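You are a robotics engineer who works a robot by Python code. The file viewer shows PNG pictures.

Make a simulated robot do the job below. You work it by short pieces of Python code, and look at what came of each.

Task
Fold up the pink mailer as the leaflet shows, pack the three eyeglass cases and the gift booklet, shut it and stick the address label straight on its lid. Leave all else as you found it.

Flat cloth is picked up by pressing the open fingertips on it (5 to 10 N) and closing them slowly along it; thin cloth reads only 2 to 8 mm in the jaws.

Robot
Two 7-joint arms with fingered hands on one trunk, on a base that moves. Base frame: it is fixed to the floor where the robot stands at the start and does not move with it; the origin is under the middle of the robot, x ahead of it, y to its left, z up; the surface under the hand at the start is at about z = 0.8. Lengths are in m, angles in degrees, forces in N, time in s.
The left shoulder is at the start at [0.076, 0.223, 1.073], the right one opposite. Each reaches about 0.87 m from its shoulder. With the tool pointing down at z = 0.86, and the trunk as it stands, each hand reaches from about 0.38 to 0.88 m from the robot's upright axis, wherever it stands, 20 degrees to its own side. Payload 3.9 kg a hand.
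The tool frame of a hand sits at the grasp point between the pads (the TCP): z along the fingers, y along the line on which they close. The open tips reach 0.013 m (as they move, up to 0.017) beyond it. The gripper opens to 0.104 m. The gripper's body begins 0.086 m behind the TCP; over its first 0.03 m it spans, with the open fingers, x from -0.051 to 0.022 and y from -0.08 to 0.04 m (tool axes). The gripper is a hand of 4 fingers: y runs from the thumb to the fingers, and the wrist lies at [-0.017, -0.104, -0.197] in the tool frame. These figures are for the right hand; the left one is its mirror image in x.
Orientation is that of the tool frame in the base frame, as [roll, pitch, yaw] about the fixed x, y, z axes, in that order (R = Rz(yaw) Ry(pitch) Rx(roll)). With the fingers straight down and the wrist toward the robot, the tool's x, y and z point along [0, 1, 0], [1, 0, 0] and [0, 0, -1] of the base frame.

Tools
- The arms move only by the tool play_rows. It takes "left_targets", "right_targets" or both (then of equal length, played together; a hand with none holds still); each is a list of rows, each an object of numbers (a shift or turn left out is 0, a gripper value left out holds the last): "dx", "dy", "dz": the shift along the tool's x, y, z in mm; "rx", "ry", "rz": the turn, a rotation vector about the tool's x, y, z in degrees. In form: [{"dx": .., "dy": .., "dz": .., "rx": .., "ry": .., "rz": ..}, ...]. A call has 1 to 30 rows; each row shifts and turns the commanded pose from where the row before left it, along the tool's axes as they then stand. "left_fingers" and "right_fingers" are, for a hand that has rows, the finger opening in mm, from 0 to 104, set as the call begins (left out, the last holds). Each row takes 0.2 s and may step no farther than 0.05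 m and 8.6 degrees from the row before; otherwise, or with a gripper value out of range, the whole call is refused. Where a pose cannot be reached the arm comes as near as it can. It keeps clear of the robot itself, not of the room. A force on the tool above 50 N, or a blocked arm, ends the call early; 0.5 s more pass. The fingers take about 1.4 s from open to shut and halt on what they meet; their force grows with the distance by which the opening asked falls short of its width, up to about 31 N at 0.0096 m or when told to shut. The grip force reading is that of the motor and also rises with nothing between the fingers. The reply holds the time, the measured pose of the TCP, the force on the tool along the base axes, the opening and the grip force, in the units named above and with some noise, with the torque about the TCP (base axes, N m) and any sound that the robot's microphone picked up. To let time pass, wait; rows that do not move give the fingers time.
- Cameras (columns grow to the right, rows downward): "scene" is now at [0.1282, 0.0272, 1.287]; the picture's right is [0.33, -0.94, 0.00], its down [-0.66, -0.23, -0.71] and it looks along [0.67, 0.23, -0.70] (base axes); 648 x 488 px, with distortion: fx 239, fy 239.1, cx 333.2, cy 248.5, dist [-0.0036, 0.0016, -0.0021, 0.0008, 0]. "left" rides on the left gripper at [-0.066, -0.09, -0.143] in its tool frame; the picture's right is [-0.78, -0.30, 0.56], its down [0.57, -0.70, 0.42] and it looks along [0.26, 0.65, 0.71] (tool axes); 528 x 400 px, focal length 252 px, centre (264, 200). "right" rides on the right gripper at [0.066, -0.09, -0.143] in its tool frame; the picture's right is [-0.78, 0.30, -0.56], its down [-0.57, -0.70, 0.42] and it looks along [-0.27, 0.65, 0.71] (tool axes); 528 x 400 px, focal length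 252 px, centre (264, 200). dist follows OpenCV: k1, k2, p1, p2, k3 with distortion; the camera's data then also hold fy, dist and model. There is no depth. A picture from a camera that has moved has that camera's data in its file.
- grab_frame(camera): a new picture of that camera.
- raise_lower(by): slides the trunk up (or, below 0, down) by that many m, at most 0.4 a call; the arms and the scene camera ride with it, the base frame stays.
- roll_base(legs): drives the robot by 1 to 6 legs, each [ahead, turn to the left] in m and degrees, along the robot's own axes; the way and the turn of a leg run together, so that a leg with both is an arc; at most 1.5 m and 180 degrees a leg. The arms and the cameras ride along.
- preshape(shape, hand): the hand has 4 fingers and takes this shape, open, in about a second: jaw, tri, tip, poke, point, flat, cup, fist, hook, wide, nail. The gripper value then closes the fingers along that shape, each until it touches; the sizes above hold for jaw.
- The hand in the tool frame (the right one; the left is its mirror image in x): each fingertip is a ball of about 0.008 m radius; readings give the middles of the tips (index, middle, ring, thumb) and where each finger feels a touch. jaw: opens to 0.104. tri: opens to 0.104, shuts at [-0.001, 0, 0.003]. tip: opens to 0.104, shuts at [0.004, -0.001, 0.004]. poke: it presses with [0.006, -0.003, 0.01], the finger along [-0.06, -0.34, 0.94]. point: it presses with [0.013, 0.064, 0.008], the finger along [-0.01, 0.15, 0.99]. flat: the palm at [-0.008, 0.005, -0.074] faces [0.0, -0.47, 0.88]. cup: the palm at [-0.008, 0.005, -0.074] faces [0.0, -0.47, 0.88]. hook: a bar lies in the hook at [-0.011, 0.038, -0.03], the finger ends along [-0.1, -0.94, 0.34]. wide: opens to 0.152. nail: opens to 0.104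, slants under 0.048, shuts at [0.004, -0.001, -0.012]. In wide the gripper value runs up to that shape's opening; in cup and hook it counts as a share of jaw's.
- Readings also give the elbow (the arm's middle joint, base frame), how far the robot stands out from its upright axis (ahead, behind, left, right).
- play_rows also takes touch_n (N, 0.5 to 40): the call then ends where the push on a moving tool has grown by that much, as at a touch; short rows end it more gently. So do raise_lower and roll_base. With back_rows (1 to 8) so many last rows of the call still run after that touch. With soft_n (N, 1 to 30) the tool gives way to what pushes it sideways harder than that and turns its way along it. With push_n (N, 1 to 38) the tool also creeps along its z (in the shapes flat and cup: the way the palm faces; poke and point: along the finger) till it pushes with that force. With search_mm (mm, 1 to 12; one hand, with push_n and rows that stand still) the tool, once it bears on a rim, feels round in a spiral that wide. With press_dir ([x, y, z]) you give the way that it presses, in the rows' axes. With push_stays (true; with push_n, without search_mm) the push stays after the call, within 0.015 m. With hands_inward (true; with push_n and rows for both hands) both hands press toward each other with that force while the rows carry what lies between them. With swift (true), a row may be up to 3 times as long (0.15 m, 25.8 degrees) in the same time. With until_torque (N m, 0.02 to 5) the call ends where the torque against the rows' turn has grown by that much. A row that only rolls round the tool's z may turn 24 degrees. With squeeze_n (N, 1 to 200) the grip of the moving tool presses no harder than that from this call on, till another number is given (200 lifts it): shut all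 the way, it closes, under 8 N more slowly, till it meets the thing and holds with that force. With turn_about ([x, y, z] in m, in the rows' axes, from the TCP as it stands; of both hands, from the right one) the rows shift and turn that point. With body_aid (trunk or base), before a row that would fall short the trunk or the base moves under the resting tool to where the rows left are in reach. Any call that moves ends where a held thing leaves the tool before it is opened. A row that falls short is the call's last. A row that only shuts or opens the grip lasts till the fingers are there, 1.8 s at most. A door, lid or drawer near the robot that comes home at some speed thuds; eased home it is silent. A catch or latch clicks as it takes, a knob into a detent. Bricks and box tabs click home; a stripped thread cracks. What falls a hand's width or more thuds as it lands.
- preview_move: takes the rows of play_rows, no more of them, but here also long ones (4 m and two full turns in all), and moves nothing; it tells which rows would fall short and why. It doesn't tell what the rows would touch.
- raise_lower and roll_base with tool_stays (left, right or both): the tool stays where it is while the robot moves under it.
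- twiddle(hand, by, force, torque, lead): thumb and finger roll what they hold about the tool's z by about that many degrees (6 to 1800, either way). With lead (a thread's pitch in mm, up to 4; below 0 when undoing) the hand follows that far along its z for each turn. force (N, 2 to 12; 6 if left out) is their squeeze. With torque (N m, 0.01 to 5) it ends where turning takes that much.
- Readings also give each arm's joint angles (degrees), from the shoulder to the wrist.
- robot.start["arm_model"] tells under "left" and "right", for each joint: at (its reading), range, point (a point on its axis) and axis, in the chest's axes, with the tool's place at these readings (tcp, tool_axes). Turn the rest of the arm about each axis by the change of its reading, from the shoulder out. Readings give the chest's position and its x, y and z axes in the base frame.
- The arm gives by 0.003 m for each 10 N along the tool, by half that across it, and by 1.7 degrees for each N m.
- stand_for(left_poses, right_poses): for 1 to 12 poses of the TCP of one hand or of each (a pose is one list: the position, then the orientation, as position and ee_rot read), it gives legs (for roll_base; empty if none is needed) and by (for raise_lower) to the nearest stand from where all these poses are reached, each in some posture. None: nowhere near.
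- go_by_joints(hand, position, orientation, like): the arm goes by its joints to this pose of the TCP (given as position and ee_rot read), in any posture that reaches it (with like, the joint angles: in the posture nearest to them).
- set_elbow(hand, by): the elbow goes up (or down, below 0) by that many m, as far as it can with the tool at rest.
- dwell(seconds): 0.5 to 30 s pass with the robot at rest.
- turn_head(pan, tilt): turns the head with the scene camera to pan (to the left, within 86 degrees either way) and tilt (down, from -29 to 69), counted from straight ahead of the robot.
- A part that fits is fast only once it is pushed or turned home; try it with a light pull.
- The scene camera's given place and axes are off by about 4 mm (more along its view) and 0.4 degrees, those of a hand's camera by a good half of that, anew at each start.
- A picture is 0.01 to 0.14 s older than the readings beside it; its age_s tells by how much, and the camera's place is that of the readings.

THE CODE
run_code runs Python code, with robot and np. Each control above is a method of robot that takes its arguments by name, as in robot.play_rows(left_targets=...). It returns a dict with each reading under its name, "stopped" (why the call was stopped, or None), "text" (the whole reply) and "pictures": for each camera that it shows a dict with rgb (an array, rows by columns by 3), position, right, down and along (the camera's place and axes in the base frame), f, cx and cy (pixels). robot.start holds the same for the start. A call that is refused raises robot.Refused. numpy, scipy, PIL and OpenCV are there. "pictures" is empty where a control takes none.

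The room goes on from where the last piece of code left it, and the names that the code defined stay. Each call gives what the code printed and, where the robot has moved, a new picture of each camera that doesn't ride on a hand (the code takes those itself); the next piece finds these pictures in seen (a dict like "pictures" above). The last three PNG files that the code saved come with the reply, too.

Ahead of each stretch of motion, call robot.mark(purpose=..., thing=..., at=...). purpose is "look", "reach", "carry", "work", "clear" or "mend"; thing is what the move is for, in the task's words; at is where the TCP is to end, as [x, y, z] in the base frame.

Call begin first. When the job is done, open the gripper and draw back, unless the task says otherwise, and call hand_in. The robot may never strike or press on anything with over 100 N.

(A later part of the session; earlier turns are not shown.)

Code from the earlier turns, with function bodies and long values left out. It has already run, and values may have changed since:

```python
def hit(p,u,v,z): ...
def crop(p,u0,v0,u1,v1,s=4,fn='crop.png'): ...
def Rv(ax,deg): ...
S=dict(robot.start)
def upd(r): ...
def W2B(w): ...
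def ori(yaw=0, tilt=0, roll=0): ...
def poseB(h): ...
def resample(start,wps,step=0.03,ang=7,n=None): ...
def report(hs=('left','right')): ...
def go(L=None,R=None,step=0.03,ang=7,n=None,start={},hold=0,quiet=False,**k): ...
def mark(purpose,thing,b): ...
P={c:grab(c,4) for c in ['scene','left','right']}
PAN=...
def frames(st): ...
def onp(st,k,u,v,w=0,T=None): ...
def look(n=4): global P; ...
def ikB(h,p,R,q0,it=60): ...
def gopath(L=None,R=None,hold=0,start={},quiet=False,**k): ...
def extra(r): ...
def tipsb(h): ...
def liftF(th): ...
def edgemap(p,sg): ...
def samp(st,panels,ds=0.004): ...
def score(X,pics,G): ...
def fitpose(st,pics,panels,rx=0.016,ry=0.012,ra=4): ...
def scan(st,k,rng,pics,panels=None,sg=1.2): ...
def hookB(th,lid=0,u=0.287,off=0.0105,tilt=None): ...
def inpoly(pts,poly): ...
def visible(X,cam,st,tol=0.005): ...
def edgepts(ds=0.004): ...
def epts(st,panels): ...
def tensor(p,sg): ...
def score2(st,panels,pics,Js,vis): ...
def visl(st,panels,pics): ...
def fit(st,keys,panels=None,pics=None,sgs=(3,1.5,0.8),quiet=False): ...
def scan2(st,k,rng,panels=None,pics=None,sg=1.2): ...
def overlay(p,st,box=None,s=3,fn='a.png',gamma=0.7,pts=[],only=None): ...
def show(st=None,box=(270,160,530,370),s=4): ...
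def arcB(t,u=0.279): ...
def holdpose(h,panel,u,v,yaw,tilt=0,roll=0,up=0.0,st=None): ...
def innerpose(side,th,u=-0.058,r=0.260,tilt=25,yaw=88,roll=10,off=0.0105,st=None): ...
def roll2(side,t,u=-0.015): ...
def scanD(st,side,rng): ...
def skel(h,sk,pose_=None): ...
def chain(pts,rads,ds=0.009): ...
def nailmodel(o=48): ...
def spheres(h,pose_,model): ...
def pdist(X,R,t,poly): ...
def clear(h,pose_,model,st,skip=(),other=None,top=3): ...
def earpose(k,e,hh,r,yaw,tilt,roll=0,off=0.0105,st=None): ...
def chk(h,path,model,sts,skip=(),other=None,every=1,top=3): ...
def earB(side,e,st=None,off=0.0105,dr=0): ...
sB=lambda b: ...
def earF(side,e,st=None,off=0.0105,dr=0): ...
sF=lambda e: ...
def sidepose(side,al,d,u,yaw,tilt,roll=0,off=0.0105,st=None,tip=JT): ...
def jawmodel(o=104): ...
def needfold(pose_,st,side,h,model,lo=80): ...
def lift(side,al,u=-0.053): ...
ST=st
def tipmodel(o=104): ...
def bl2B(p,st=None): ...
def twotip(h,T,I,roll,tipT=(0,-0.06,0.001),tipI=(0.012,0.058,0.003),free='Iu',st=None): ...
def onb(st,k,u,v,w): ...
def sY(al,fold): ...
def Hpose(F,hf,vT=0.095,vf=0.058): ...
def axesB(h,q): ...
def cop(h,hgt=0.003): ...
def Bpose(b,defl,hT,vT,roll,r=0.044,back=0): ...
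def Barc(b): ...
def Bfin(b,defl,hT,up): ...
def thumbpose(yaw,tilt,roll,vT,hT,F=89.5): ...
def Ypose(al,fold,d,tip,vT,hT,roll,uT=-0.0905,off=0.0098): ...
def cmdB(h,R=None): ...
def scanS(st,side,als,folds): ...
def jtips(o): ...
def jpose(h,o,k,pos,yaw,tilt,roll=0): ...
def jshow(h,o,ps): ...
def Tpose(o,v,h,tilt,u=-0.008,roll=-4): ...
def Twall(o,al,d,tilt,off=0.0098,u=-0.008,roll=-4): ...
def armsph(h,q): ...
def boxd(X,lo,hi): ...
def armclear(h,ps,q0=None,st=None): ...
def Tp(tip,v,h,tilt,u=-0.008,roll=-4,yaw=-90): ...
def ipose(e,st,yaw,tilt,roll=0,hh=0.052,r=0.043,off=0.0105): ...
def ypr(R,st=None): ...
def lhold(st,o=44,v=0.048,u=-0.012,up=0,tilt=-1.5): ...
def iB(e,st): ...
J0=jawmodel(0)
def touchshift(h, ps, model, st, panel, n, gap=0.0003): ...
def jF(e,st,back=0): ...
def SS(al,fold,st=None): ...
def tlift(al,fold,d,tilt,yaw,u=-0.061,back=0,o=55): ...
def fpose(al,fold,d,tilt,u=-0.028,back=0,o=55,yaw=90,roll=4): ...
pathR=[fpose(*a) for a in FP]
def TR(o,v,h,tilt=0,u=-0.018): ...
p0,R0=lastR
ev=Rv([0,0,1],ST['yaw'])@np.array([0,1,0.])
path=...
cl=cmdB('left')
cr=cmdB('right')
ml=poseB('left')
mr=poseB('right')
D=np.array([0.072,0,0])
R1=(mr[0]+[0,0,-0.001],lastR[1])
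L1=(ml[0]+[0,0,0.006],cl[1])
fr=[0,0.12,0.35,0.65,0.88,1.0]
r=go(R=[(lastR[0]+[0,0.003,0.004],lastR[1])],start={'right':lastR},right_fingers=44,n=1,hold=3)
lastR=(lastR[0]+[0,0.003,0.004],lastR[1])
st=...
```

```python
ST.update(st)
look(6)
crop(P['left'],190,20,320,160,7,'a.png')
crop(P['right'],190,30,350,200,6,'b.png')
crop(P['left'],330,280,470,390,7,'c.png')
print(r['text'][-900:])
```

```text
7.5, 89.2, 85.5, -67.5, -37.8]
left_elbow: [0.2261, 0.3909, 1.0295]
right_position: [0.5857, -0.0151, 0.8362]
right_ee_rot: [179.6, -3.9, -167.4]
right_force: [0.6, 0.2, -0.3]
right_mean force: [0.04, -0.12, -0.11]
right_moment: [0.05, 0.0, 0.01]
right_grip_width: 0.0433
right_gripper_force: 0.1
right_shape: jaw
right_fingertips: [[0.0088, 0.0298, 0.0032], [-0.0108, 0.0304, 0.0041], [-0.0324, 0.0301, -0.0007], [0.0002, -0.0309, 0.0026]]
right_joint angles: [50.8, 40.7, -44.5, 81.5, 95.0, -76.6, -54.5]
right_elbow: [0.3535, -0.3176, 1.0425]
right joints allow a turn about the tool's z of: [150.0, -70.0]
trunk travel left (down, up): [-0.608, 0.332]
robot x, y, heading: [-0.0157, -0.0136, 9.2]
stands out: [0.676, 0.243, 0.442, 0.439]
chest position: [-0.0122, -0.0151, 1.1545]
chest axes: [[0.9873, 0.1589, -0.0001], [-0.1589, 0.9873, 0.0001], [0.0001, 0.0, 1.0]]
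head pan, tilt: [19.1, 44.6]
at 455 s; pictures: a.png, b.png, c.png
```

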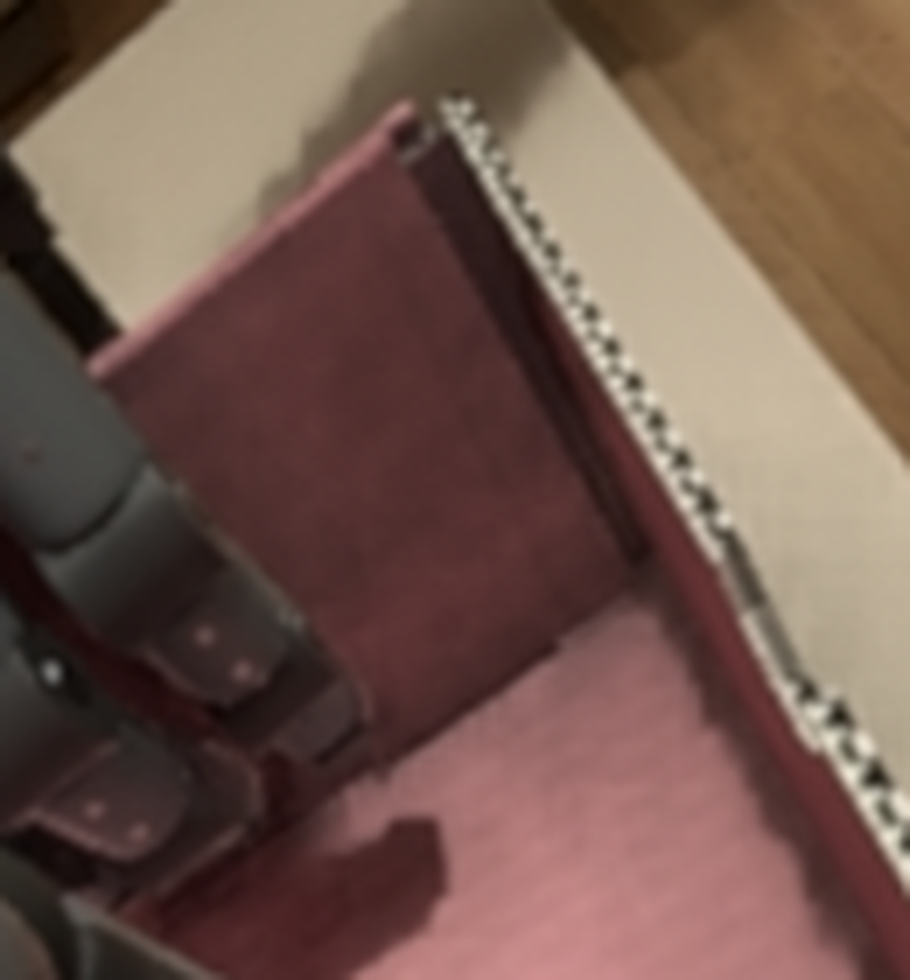

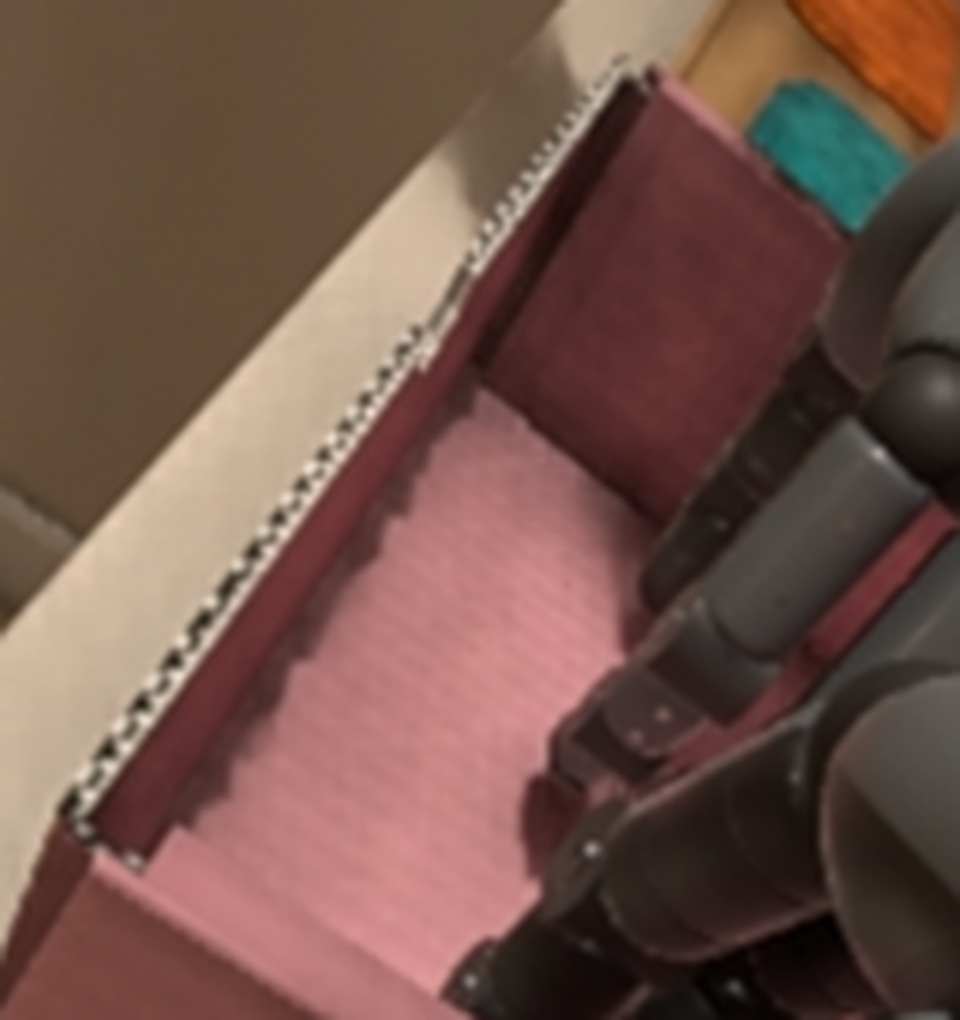

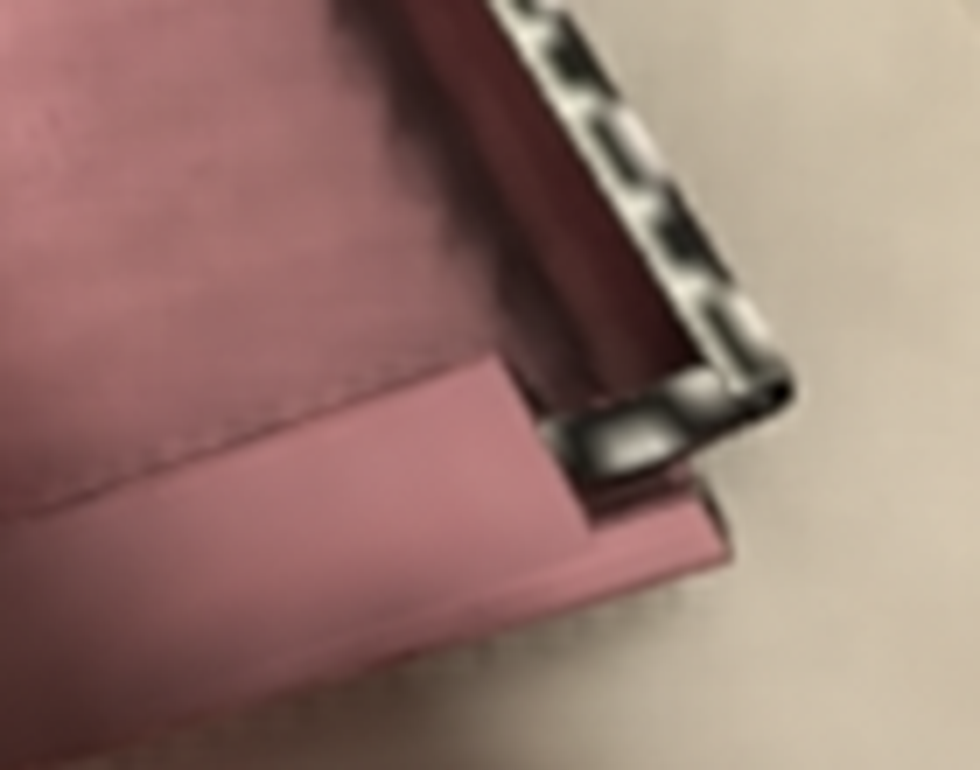

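```python
def rayb(p,x,y):
    a=W2B(hit(p,x,y,0.8)); o=W2B(np.array(p['position'])); Rz=Rv([0,0,1],-ST['yaw']); c=np.array([ST['x'],ST['y'],0])
    return Rz@(o-c),Rz@(a-o)
def onplane(p,x,y,k,val):
    o,d=rayb(p,x,y); return np.round(o+d*(val-o[k])/d[k],4)
def cz(x,y,x0,y0,s): return (x0+x/s-0.5,y0+y/s-0.5)
try:
    print('left bridge in',onplane(P['left'],*cz(497,355,330,280,7),0,-0.0765),'out',onplane(P['left'],*cz(728,557,330,280,7),0,-0.0805),'notch',onplane(P['left'],*cz(592,528,330,280,7),0,-0.0765))
    print('right bridge in',onplane(P['right'],*cz(183,826,190,30,6),0,-0.0765),'out',onplane(P['right'],*cz(92,872,190,30,6),0,-0.0805),'notch',onplane(P['right'],*cz(143,872,190,30,6),0,-0.0765))
    for xy in ((630,590),(560,650),(390,770),(560,638)): print('R foot',onplane(P['left'],*cz(*xy,190,20,7),2,0.003))
    for xy in ((478,378),(520,415),(650,522)): print('L foot',onplane(P['right'],*cz(*xy,190,30,6),2,0.003))
except Exception as e: print(e)
crop(P['left'],235,85,295,140,16,'a.png'); crop(P['right'],255,80,315,135,16,'b.png'); crop(P['right'],190,150,250,205,16,'c.png')
```

```text
left bridge in [-0.0765  0.1211  0.1386] out [-0.0805  0.12    0.2681] notch [-0.0765  0.1232  0.1383]
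right bridge in [-0.0765 -0.1951  0.1637] out [-0.0805 -0.1019  0.047 ] notch [-0.0765 -0.1799  0.1441]
R foot [-0.0687 -0.1148  0.003 ]
R foot [-0.055  -0.1126  0.003 ]
R foot [-0.0224 -0.1125  0.003 ]
R foot [-0.0559 -0.1151  0.003 ]
L foot [-0.0729  0.1177  0.003 ]
L foot [-0.0605  0.1161  0.003 ]
L foot [-0.0219  0.114   0.003 ]
at 455 s; pictures: a.png, b.png, c.png
```

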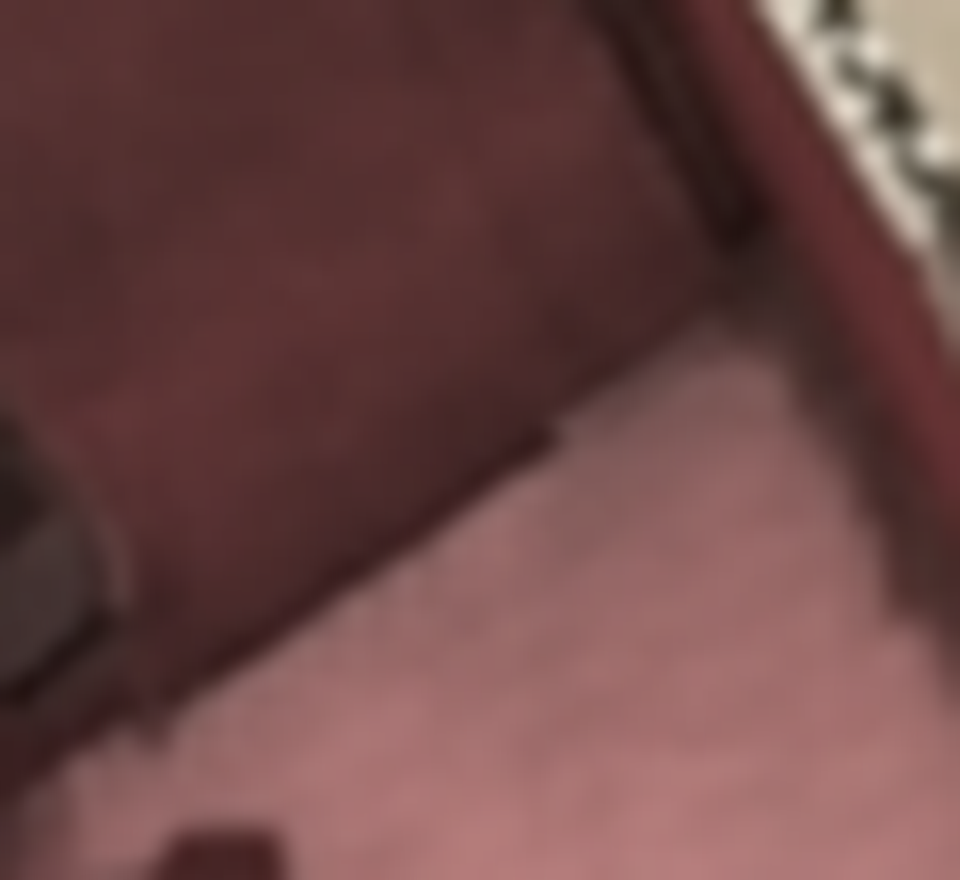

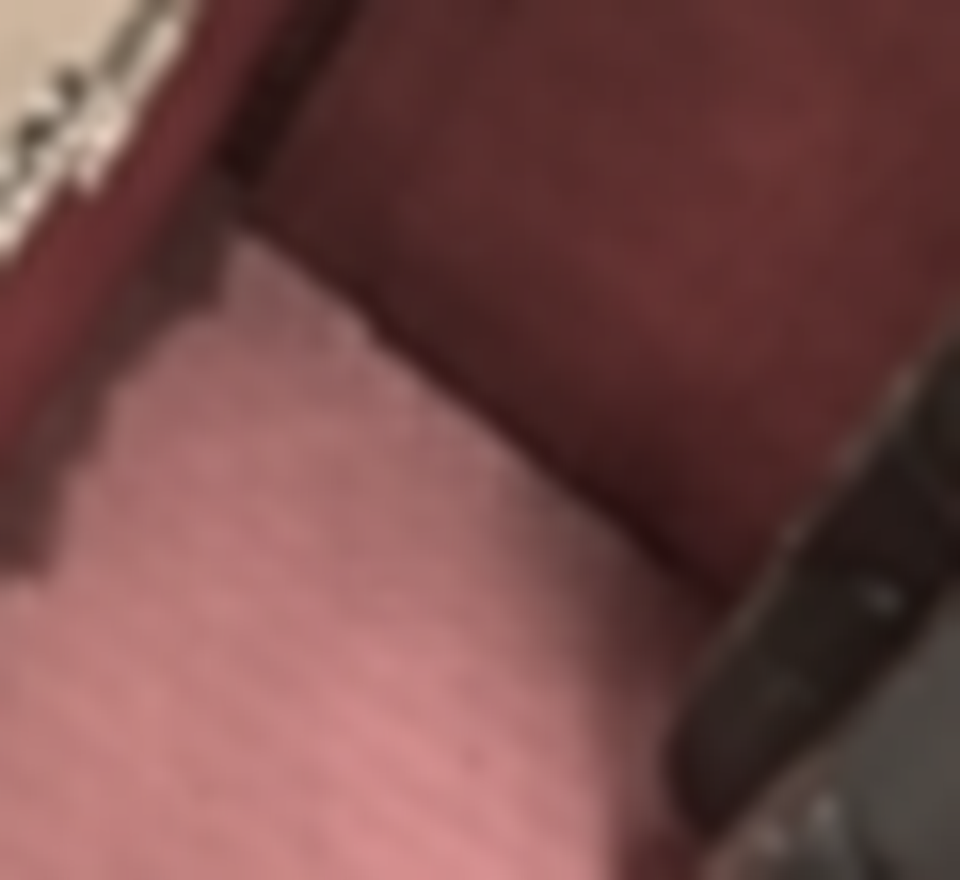

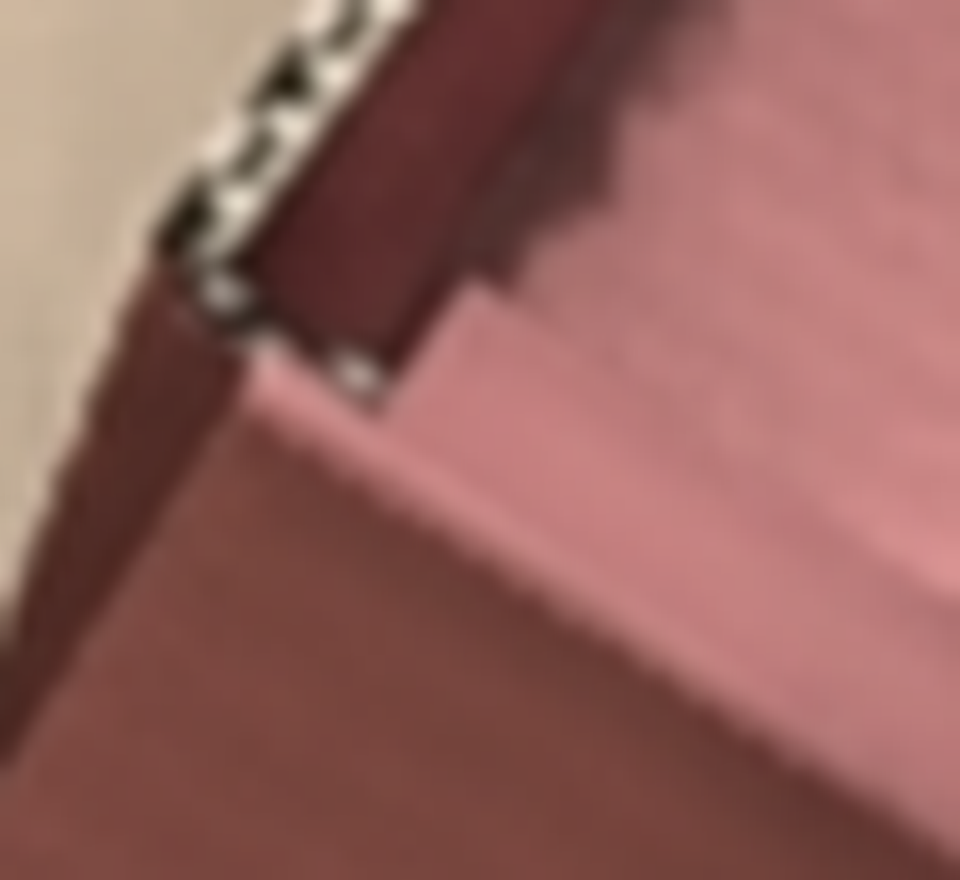

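```python
print(tipsb('right'))
ev=Rv([0,0,1],ST['yaw'])@np.array([0,1,0.])
q=(lastR[0]+np.array([0,0,-0.0165])-0.002*ev,lastR[1])
mark('work','right side wall of the mailer: press the tabs into their slots',q[0])
r=go(R=[q],start={'right':lastR},right_fingers=26,n=2); lastR=q
print(tipsb('right'))
r=upd(robot.play_rows(right_targets=[{}]*12,right_fingers=0)); extra(r); report(['right']); print(S['right_fingertips'])
look(4); crop(P['left'],235,85,295,140,16,'a.png')
```

```text
[[-0.0249 -0.0924  0.0338]
 [-0.0054 -0.092   0.0316]
 [ 0.0165 -0.0925  0.0349]
 [-0.0168 -0.1532  0.0334]]
right B [-0.116  -0.1256  0.0206] z [-0.07  0.01 -1.  ] F [ 0.2 -0.1  0.5] w 0.0294 gf 0.1 q [50, 40, -45, 80, 94, -76, -56]
[[-0.0255 -0.1022  0.0174]
 [-0.0054 -0.1027  0.0162]
 [ 0.0152 -0.1028  0.0185]
 [-0.0169 -0.1456  0.018 ]]
  > left_mean force: [-0.09, 0.04, 0.06]
  > right_mean force: [-0.17, 0.2, 0.03]
  > right_touch: [[0.0081, 0.0048, 0.0038], [-0.0108, 0.0046, 0.0029], [-0.0301, 0.0038, -0.0004], [-0.0002, -0.0046, 0.0017]]
right B [-0.116  -0.1255  0.0208] z [-0.07  0.01 -1.  ] F [-0.7  0.3  0.8] w 0.0037 gf 31.0 q [50, 40, -45, 80, 94, -76, -56]
[[0.0086, 0.0087, 0.0045], [-0.0107, 0.0101, 0.0037], [-0.0302, 0.0102, 0.001], [-0.0007, -0.0102, 0.0026]]
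at 459 s; pictures: scene, a.png
```

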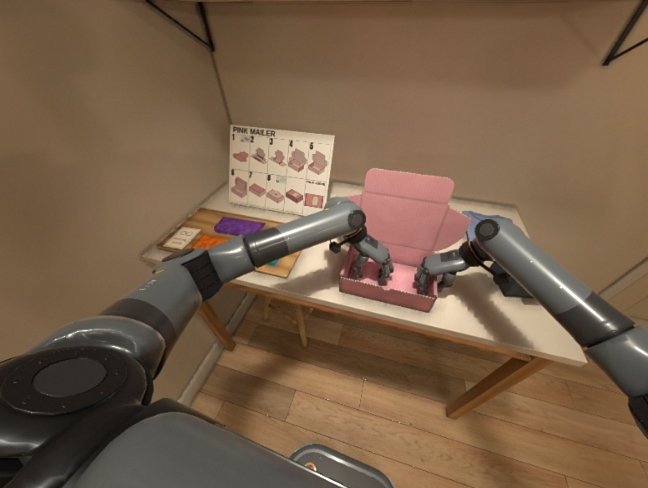

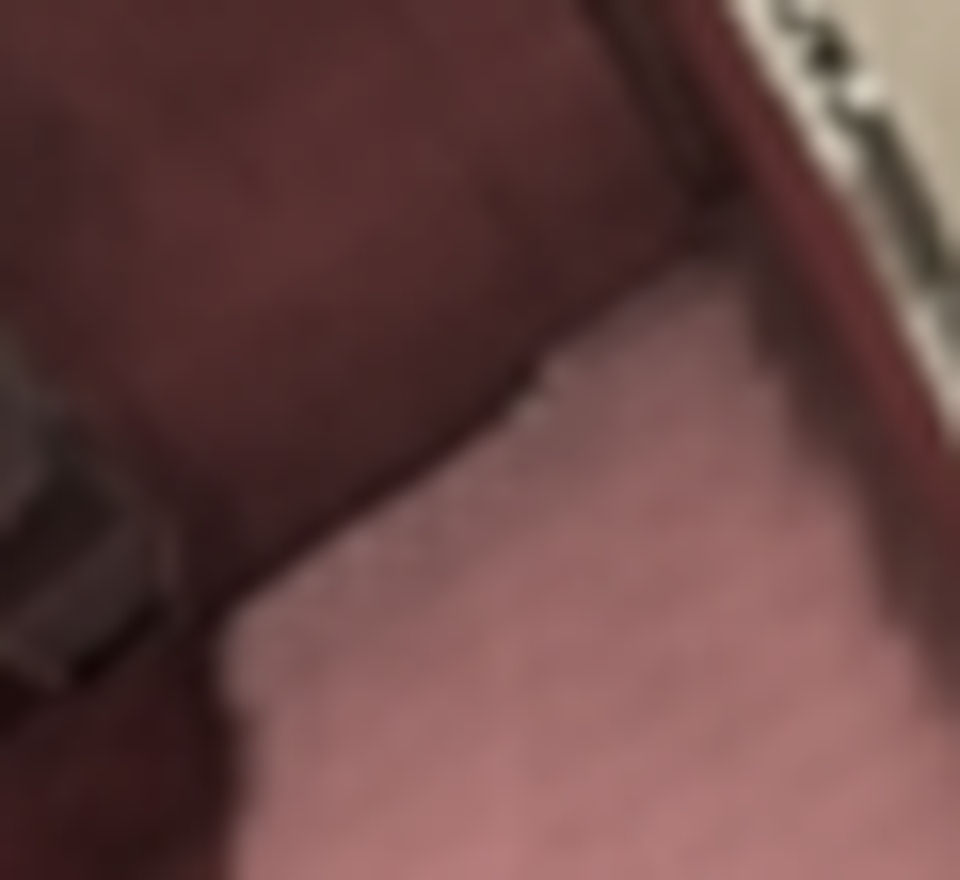

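```python
mark('clear','right side wall of the mailer',lastR[0])
r=upd(robot.play_rows(right_targets=[{}]*3,right_fingers=40)); extra(r); report(['right'])
look(6); crop(P['left'],235,85,295,140,16,'a.png'); crop(P['right'],215,60,335,170,8,'b.png');
```

```text
> left_mean force: [0.02, -0.02, 0.03]
  > right_mean force: [0.03, 0.07, 0.13]
right B [-0.1159 -0.1256  0.0208] z [-0.07  0.01 -1.  ] F [0.2 0.3 0. ] w 0.0389 gf 0.1 q [50, 40, -45, 80, 94, -76, -56]
at 461 s; pictures: scene, a.png, b.png
```

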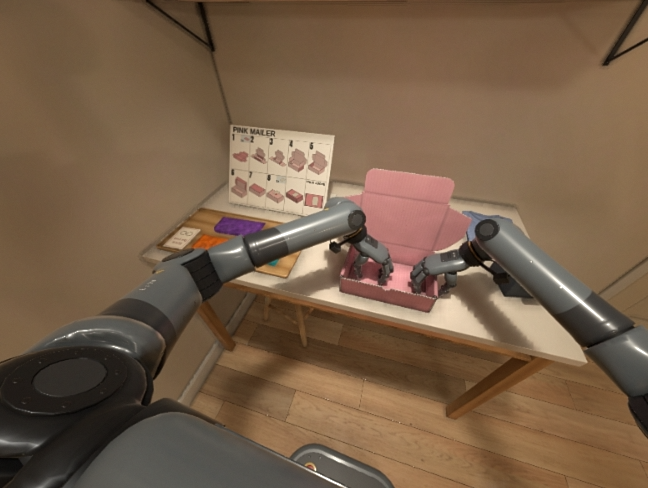

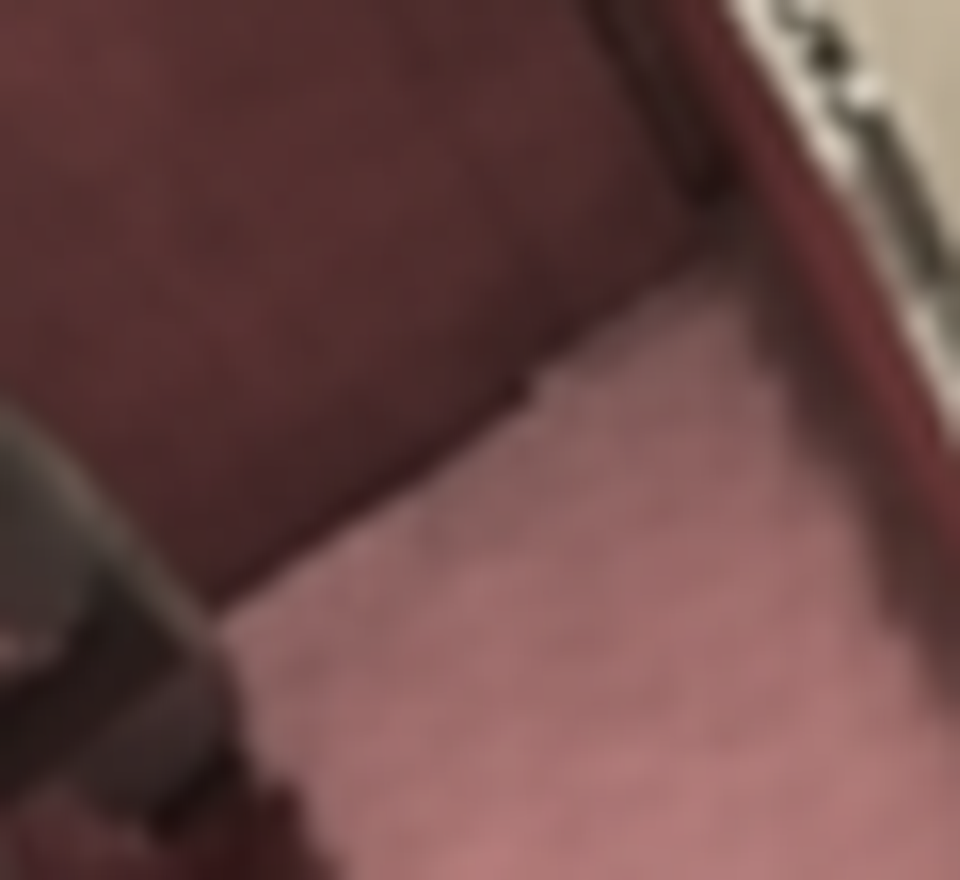

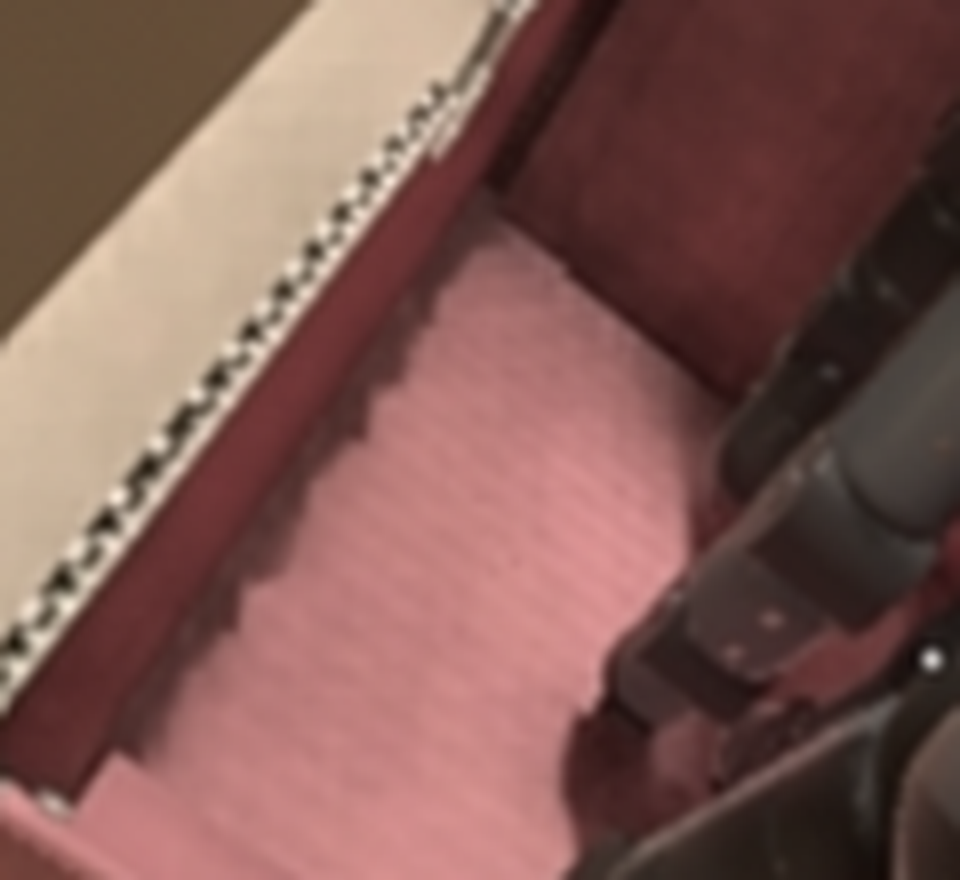

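```python
st=fit(ST,['x','y','yaw','B','F','sR','sL'],['floor','F','B','lid','tuck','wR','wL','sL','sR']); ST.update(st)
crop(P['right'],200,135,260,190,16,'a.png'); crop(P['left'],385,315,455,375,14,'b.png'); crop(P['left'],215,20,275,75,16,'c.png')
for c in ('left','right'): print(c, rayb(P[c],264,200)[0])
```

```text
{'x': -0.0969, 'y': -0.0057, 'yaw': -0.6, 'B': 86.4, 'F': 88.7, 'sR': 88.3, 'sL': 90.0} score 640.2
left [-0.08271629  0.12621418  0.16919751]
right [-0.07632284 -0.21046959  0.1663379 ]
at 461 s; pictures: a.png, b.png, c.png
```

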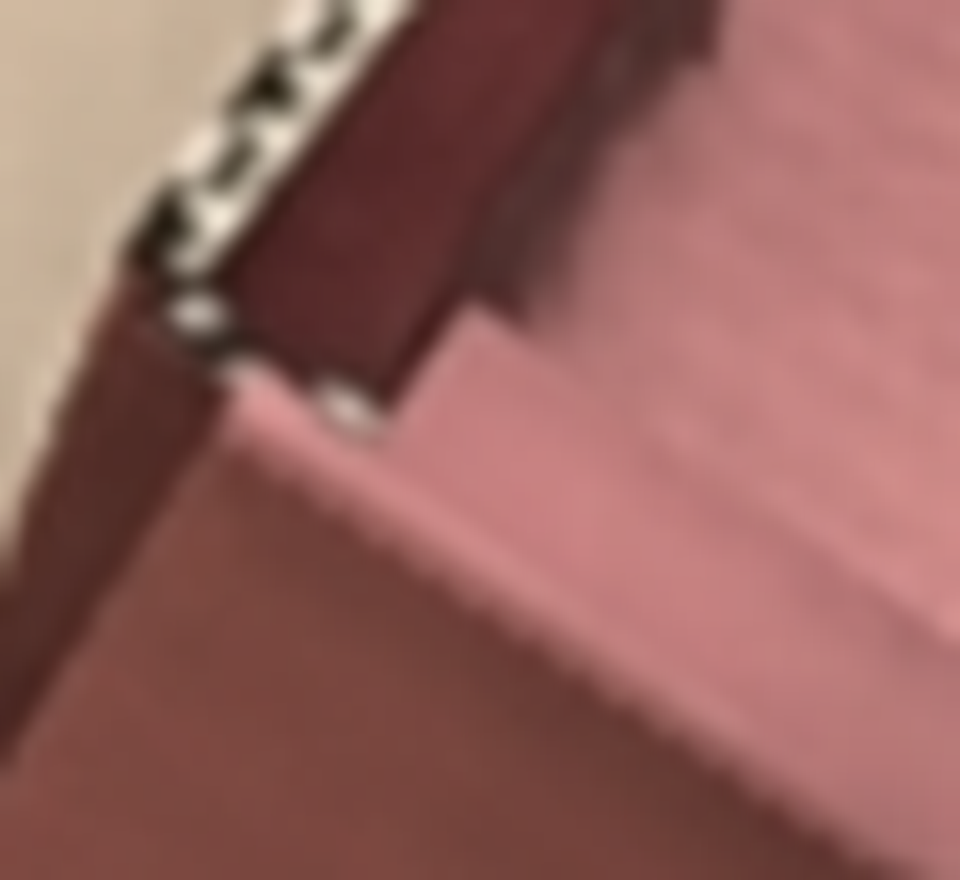

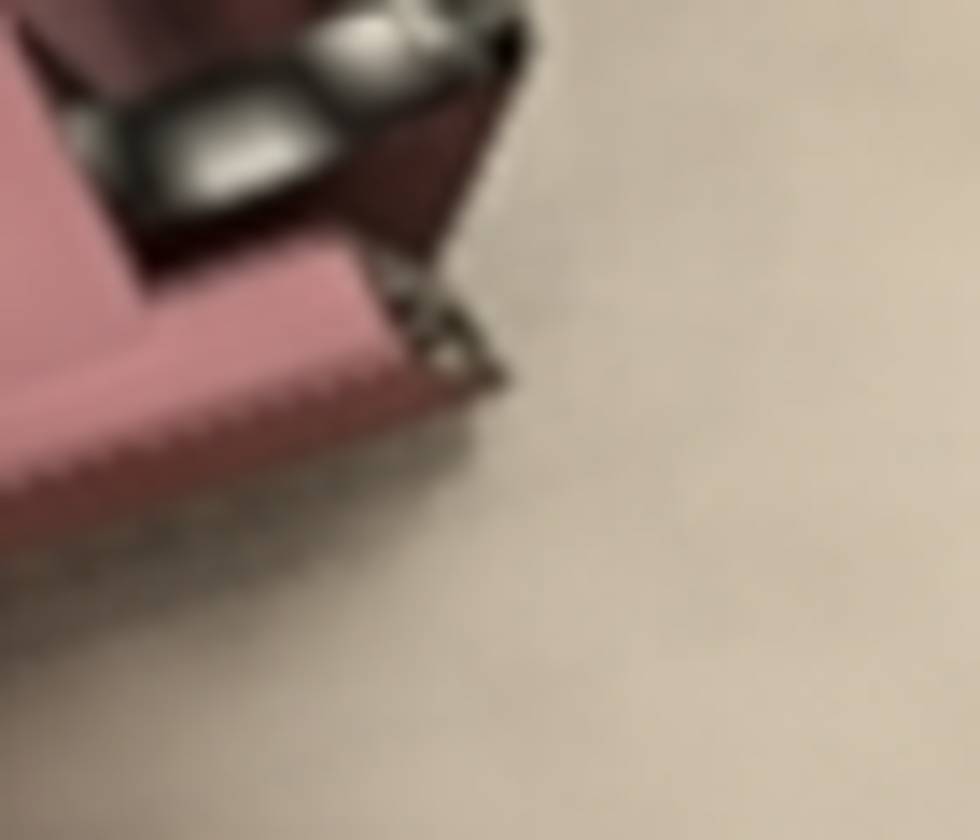

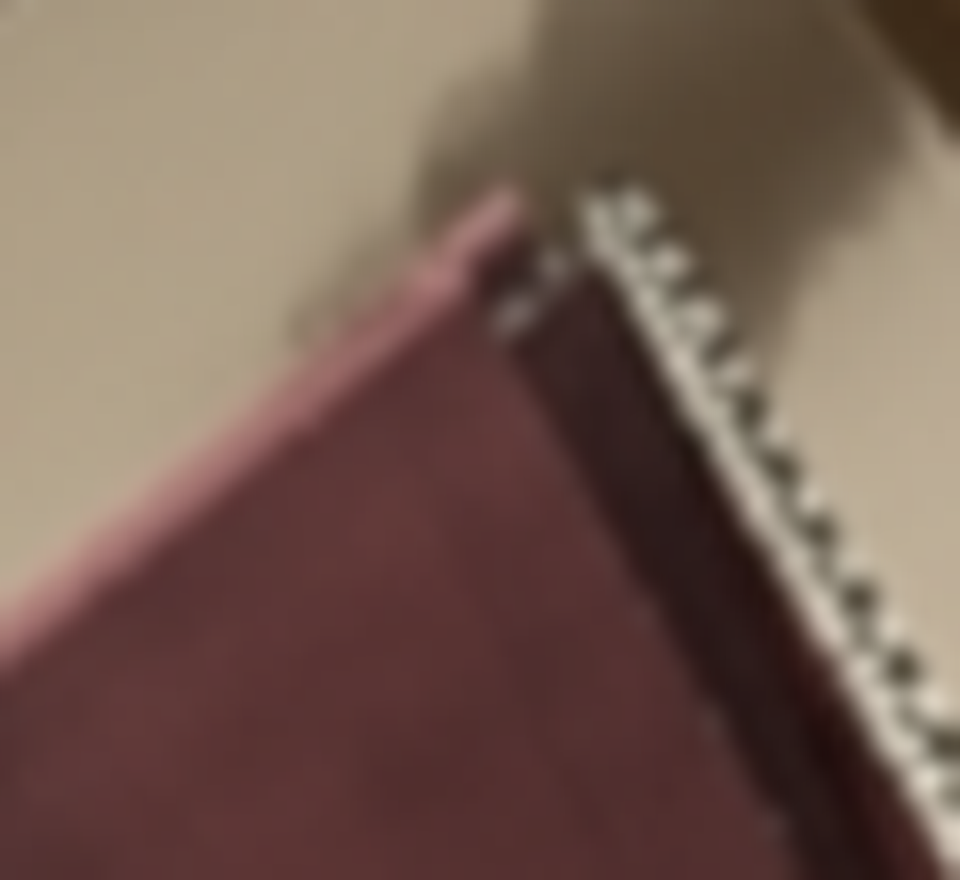

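```python
for k in ('B','lid','wR','wL','tuck','F'): print(k,PAN[k])
for s_ in (0.0,0.02,0.04,0.06,0.1,0.15): print(s_, np.round(onp(ST,'lid',0.1535+s_,-0.112,0),4))
show(ST,box=(270,130,530,340))
```

```text
B ('floor', (0.08, 0), (0, -1, 0), [(0.08, -0.1205), (0.08, 0.1205), (0.1535, 0.1205), (0.1535, -0.1205)])
lid ('B', (0.1535, 0), (0, -1, 0), [(0.1535, -0.112), (0.1535, 0.112), (0.309, 0.112), (0.309, -0.112)])
wR ('lid', (0, -0.112), (-1, 0, 0), [(0.155, -0.112), (0.16, -0.128), (0.172, -0.143), (0.195, -0.163), (0.222, -0.1765), (0.281, -0.1765), (0.301, -0.112)])
wL ('lid', (0, 0.112), (1, 0, 0), [(0.155, 0.112), (0.16, 0.128), (0.172, 0.143), (0.195, 0.163), (0.222, 0.1765), (0.281, 0.1765), (0.301, 0.112)])
tuck ('lid', (0.309, 0), (0, -1, 0), [(0.309, -0.107), (0.309, 0.107), (0.36, 0.106), (0.372, 0.101), (0.377, 0.089), (0.377, -0.089), (0.372, -0.101), (0.36, -0.106)])
F ('floor', (-0.08, 0), (0, 1, 0), [(-0.08, -0.1205), (-0.08, 0.1205), (-0.1535, 0.1205), (-0.1535, 0.011), (-0.146, 0.009), (-0.1425, 0), (-0.146, -0.009), (-0.1535, -0.011), (-0.1535, -0.1205)])
0.0 [-0.0135 -0.1186  0.0749]
0.02 [-0.0122 -0.1186  0.0948]
0.04 [-0.0109 -0.1186  0.1148]
0.06 [-0.0097 -0.1187  0.1347]
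0.1 [-0.0071 -0.1187  0.1747]
0.15 [-0.0039 -0.1187  0.2245]
at 461 s; pictures: a.png, b.png, c.png
```

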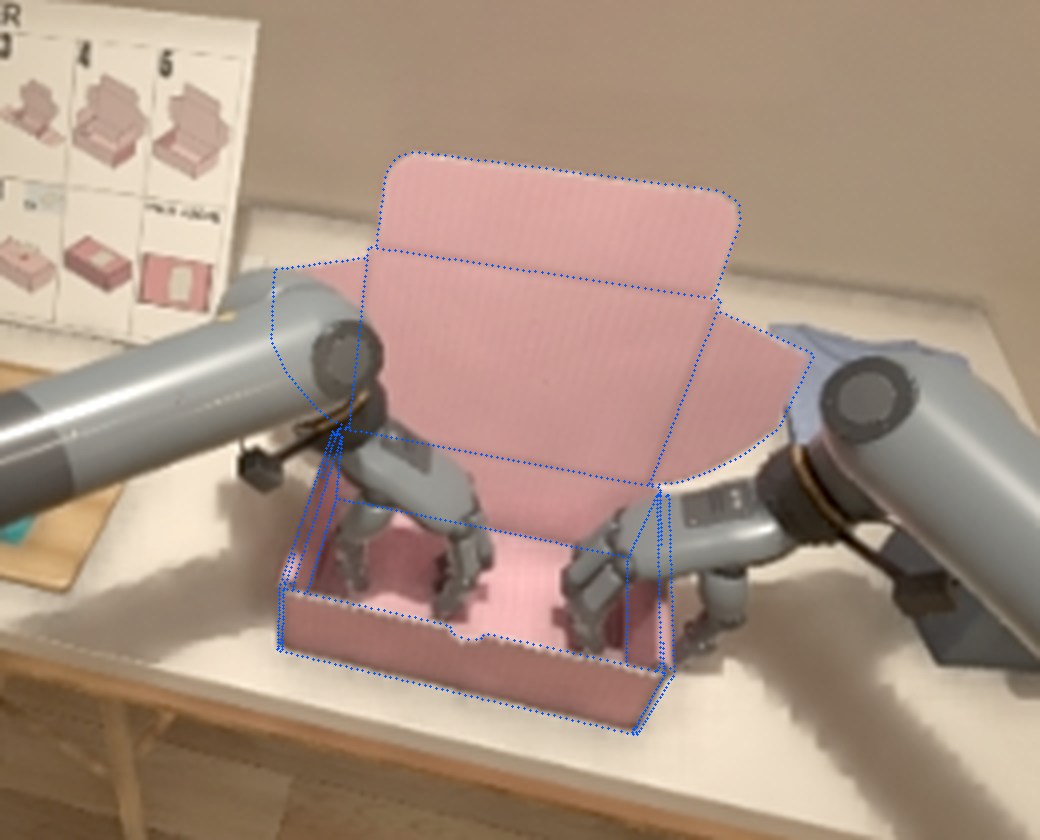

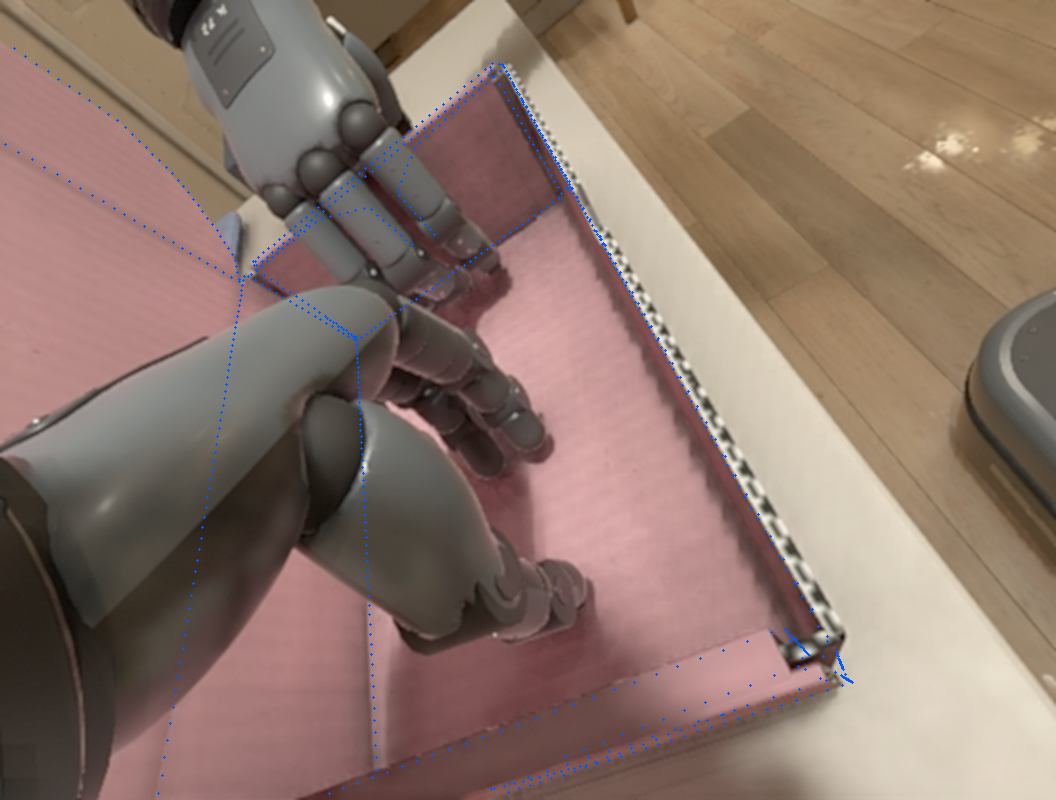

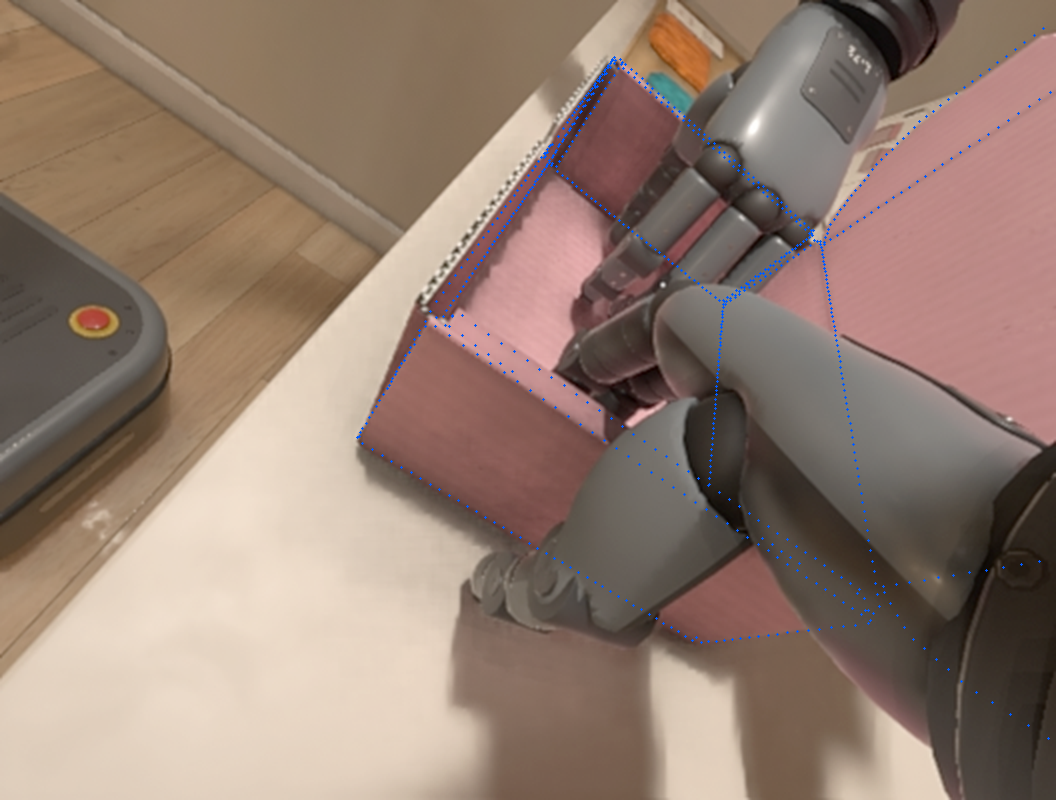

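```python
ST['wR']=0; ST['wL']=0; ST['lid']=0; ST['tuck']=0
J40=jawmodel(40)
def fhold(h,st,up=0,o=44):
    s=1 if h=='left' else -1
    R=ori(st['yaw']-s*60,-1.5,-s*3); return bl2B((-0.018,s*0.035,0.003+0.012+up),st),R
def wst(side,e,st=None):
    st=st or ST
    return {**st,'w'+side:e,'B':np.interp(e,[0,10,70,110],[86.3,91,91,86.3]),'lid':np.interp(e,[0,20,45,90,130,170],[0,7,7,1,-3,-6])}
def wpose(side,e,back=0,st=None):
    h='right' if side=='R' else 'left'; s=1 if side=='L' else -1; m=np.array([-s,1,1]); s2=wst(side,e,st); k='w'+side
    R=ori(s2['yaw']-s*np.interp(e,[0,45,90,130,175],[64,74,86,82,72]),np.interp(e,[0,90,175],[44,48,46]),0)
    n=-frames(s2)[k][0][:,2]; f=np.clip((e-70)/35,0,1); J=jtips(0)
    tip=((1-f)*J['I']+f*J['R']-[0,0.004,0])*m
    w=(1-f)*np.interp(e,[0,45,70],[0.040,0.038,0.042])+f*np.interp(e,[70,105,140,175],[0.02,0.036,0.044,0.046]); ss=np.interp(e,[0,45,90,175],[0.05,0.058,0.07,0.066])
    p=onp(s2,k,0.1535+ss,s*(0.112+w),-0.0098)-R@tip
    p,R=touchshift(h,(p-n*0.025,R),J0s,s2,k,n); return p+n*back,R
J0s={k:[(x,y-(0.004 if k in('itip','mtip','rtip') else (-0.006 if k=='ttip' else 0)),z,r_) for x,y,z,r_ in v] for k,v in J0.items()}
LH=fhold('left',ST); oth=spheres('left',LH,jawmodel(44))[:2]
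print(clear('left',LH,jawmodel(44),{**ST,'B':92.5,'lid':18},top=6)); print(armclear('left',LH,st={**ST,'B':92.5,'lid':18}))
esW=[0,12,25,40,55,70,85,100,115,130,145,160,172]
pathW=[wpose('R',e) for e in esW]
chk('right',pathW,J0s,[wst('R',e) for e in esW],other=oth,top=4)
q=np.array(S['right_joint angles'])
for e,ps in list(zip(esW,pathW))[::2]:
    cl,q=armclear('right',ps,q,wst('R',e)); q2,ep,er,_=ikB('right',*ps,q); j=jshow('right',0,ps); print(e,np.round(q).astype(int).tolist(),round(ep,4),cl[:2],j['I'],j['R'])
```

```text
[('mtip-floor', -1), ('itip-floor', 0), ('rtip-floor', 2), ('mtip-table', 2), ('itip-table', 3), ('ttip-floor', 3)]
([('wL', 9), ('lid', 15), ('tuck', 18)], array([ 43.41990489,  45.04688064, -51.88709296, 100.60932466,
        65.8074242 , -56.51608526,  -2.3036853 ]))
0 [ 0.028 -0.167  0.122] [('index-wR', 0), ('palm-wR', 7), ('thumb-wR', 17), ('middle-wR', 23)]
1 [-0.013 -0.168  0.127] [('index-wR', 0), ('itip-wR', 6), ('thumb-wR', 8), ('palm-wR', 11)]
2 [-0.03  -0.165  0.127] [('itip-wR', 0), ('index-wR', 2), ('ttip-wR', 7), ('thumb-wR', 9)]
3 [-0.039 -0.161  0.129] [('itip-wR', 0), ('index-wR', 3), ('ttip-wR', 9), ('thumb-wR', 14)]
4 [-0.048 -0.156  0.132] [('itip-wR', 0), ('index-wR', 3), ('ttip-wR', 9), ('mtip-wR', 14)]
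5 [-0.055 -0.148  0.136] [('itip-wR', 0), ('index-wR', 3), ('ttip-wR', 9), ('mtip-wR', 9)]
6 [-0.062 -0.139  0.141] [('itip-wR', 0), ('mtip-wR', 4), ('index-wR', 4), ('middle-wR', 7)]
7 [-0.073 -0.124  0.143] [('mtip-wR', 0), ('rtip-wR', 2), ('itip-wR', 2), ('middle-wR', 4)]
8 [-0.076 -0.11   0.144] [('rtip-wR', 0), ('mtip-wR', 3), ('ring-wR', 4), ('middle-wR', 7)]
9 [-0.073 -0.097  0.144] [('rtip-wR', 0), ('ring-wR', 4), ('mtip-wR', 8), ('middle-wR', 11)]
10 [-0.067 -0.084  0.143] [('rtip-wR', 0), ('ring-wR', 4), ('mtip-wR', 11), ('middle-wR', 14)]
11 [-0.057 -0.074  0.142] [('rtip-wR', 0), ('ring-wR', 4), ('mtip-wR', 14), ('rtip-lid', 15)]
12 [-0.047 -0.068  0.14 ] [('rtip-wR', 0), ('ring-wR', 3), ('rtip-lid', 7), ('ring-lid', 9)]
0 [48, 25, -3, 52, 101, -69, -74] 0.0 [('disp', 29), ('table', 124)] [0.124, -0.149, 0.125] [0.156, -0.168, 0.128]
25 [37, 25, 1, 70, 101, -75, -69] 0.0 [('disp', 31), ('table', 126)] [0.065, -0.149, 0.131] [0.099, -0.164, 0.133]
55 [39, 25, 1, 67, 104, -81, -72] 0.0 [('disp', 29), ('table', 124)] [0.046, -0.14, 0.135] [0.081, -0.151, 0.137]
85 [43, 25, -1, 62, 109, -87, -74] 0.0 [('disp', 34), ('table', 129)] [0.03, -0.124, 0.145] [0.067, -0.13, 0.147]
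115 [38, 24, -3, 73, 107, -82, -70] 0.0 [('disp', 38), ('table', 133)] [0.016, -0.095, 0.147] [0.053, -0.102, 0.15]
145 [36, 22, -5, 78, 103, -75, -66] 0.0 [('disp', 41), ('table', 136)] [0.026, -0.069, 0.147] [0.061, -0.079, 0.149]
172 [35, 20, -6, 80, 97, -67, -63] 0.0 [('disp', 45), ('table', 135)] [0.046, -0.052, 0.143] [0.081, -0.065, 0.146]
at 461 s; pictures: none, as the robot has not moved
```

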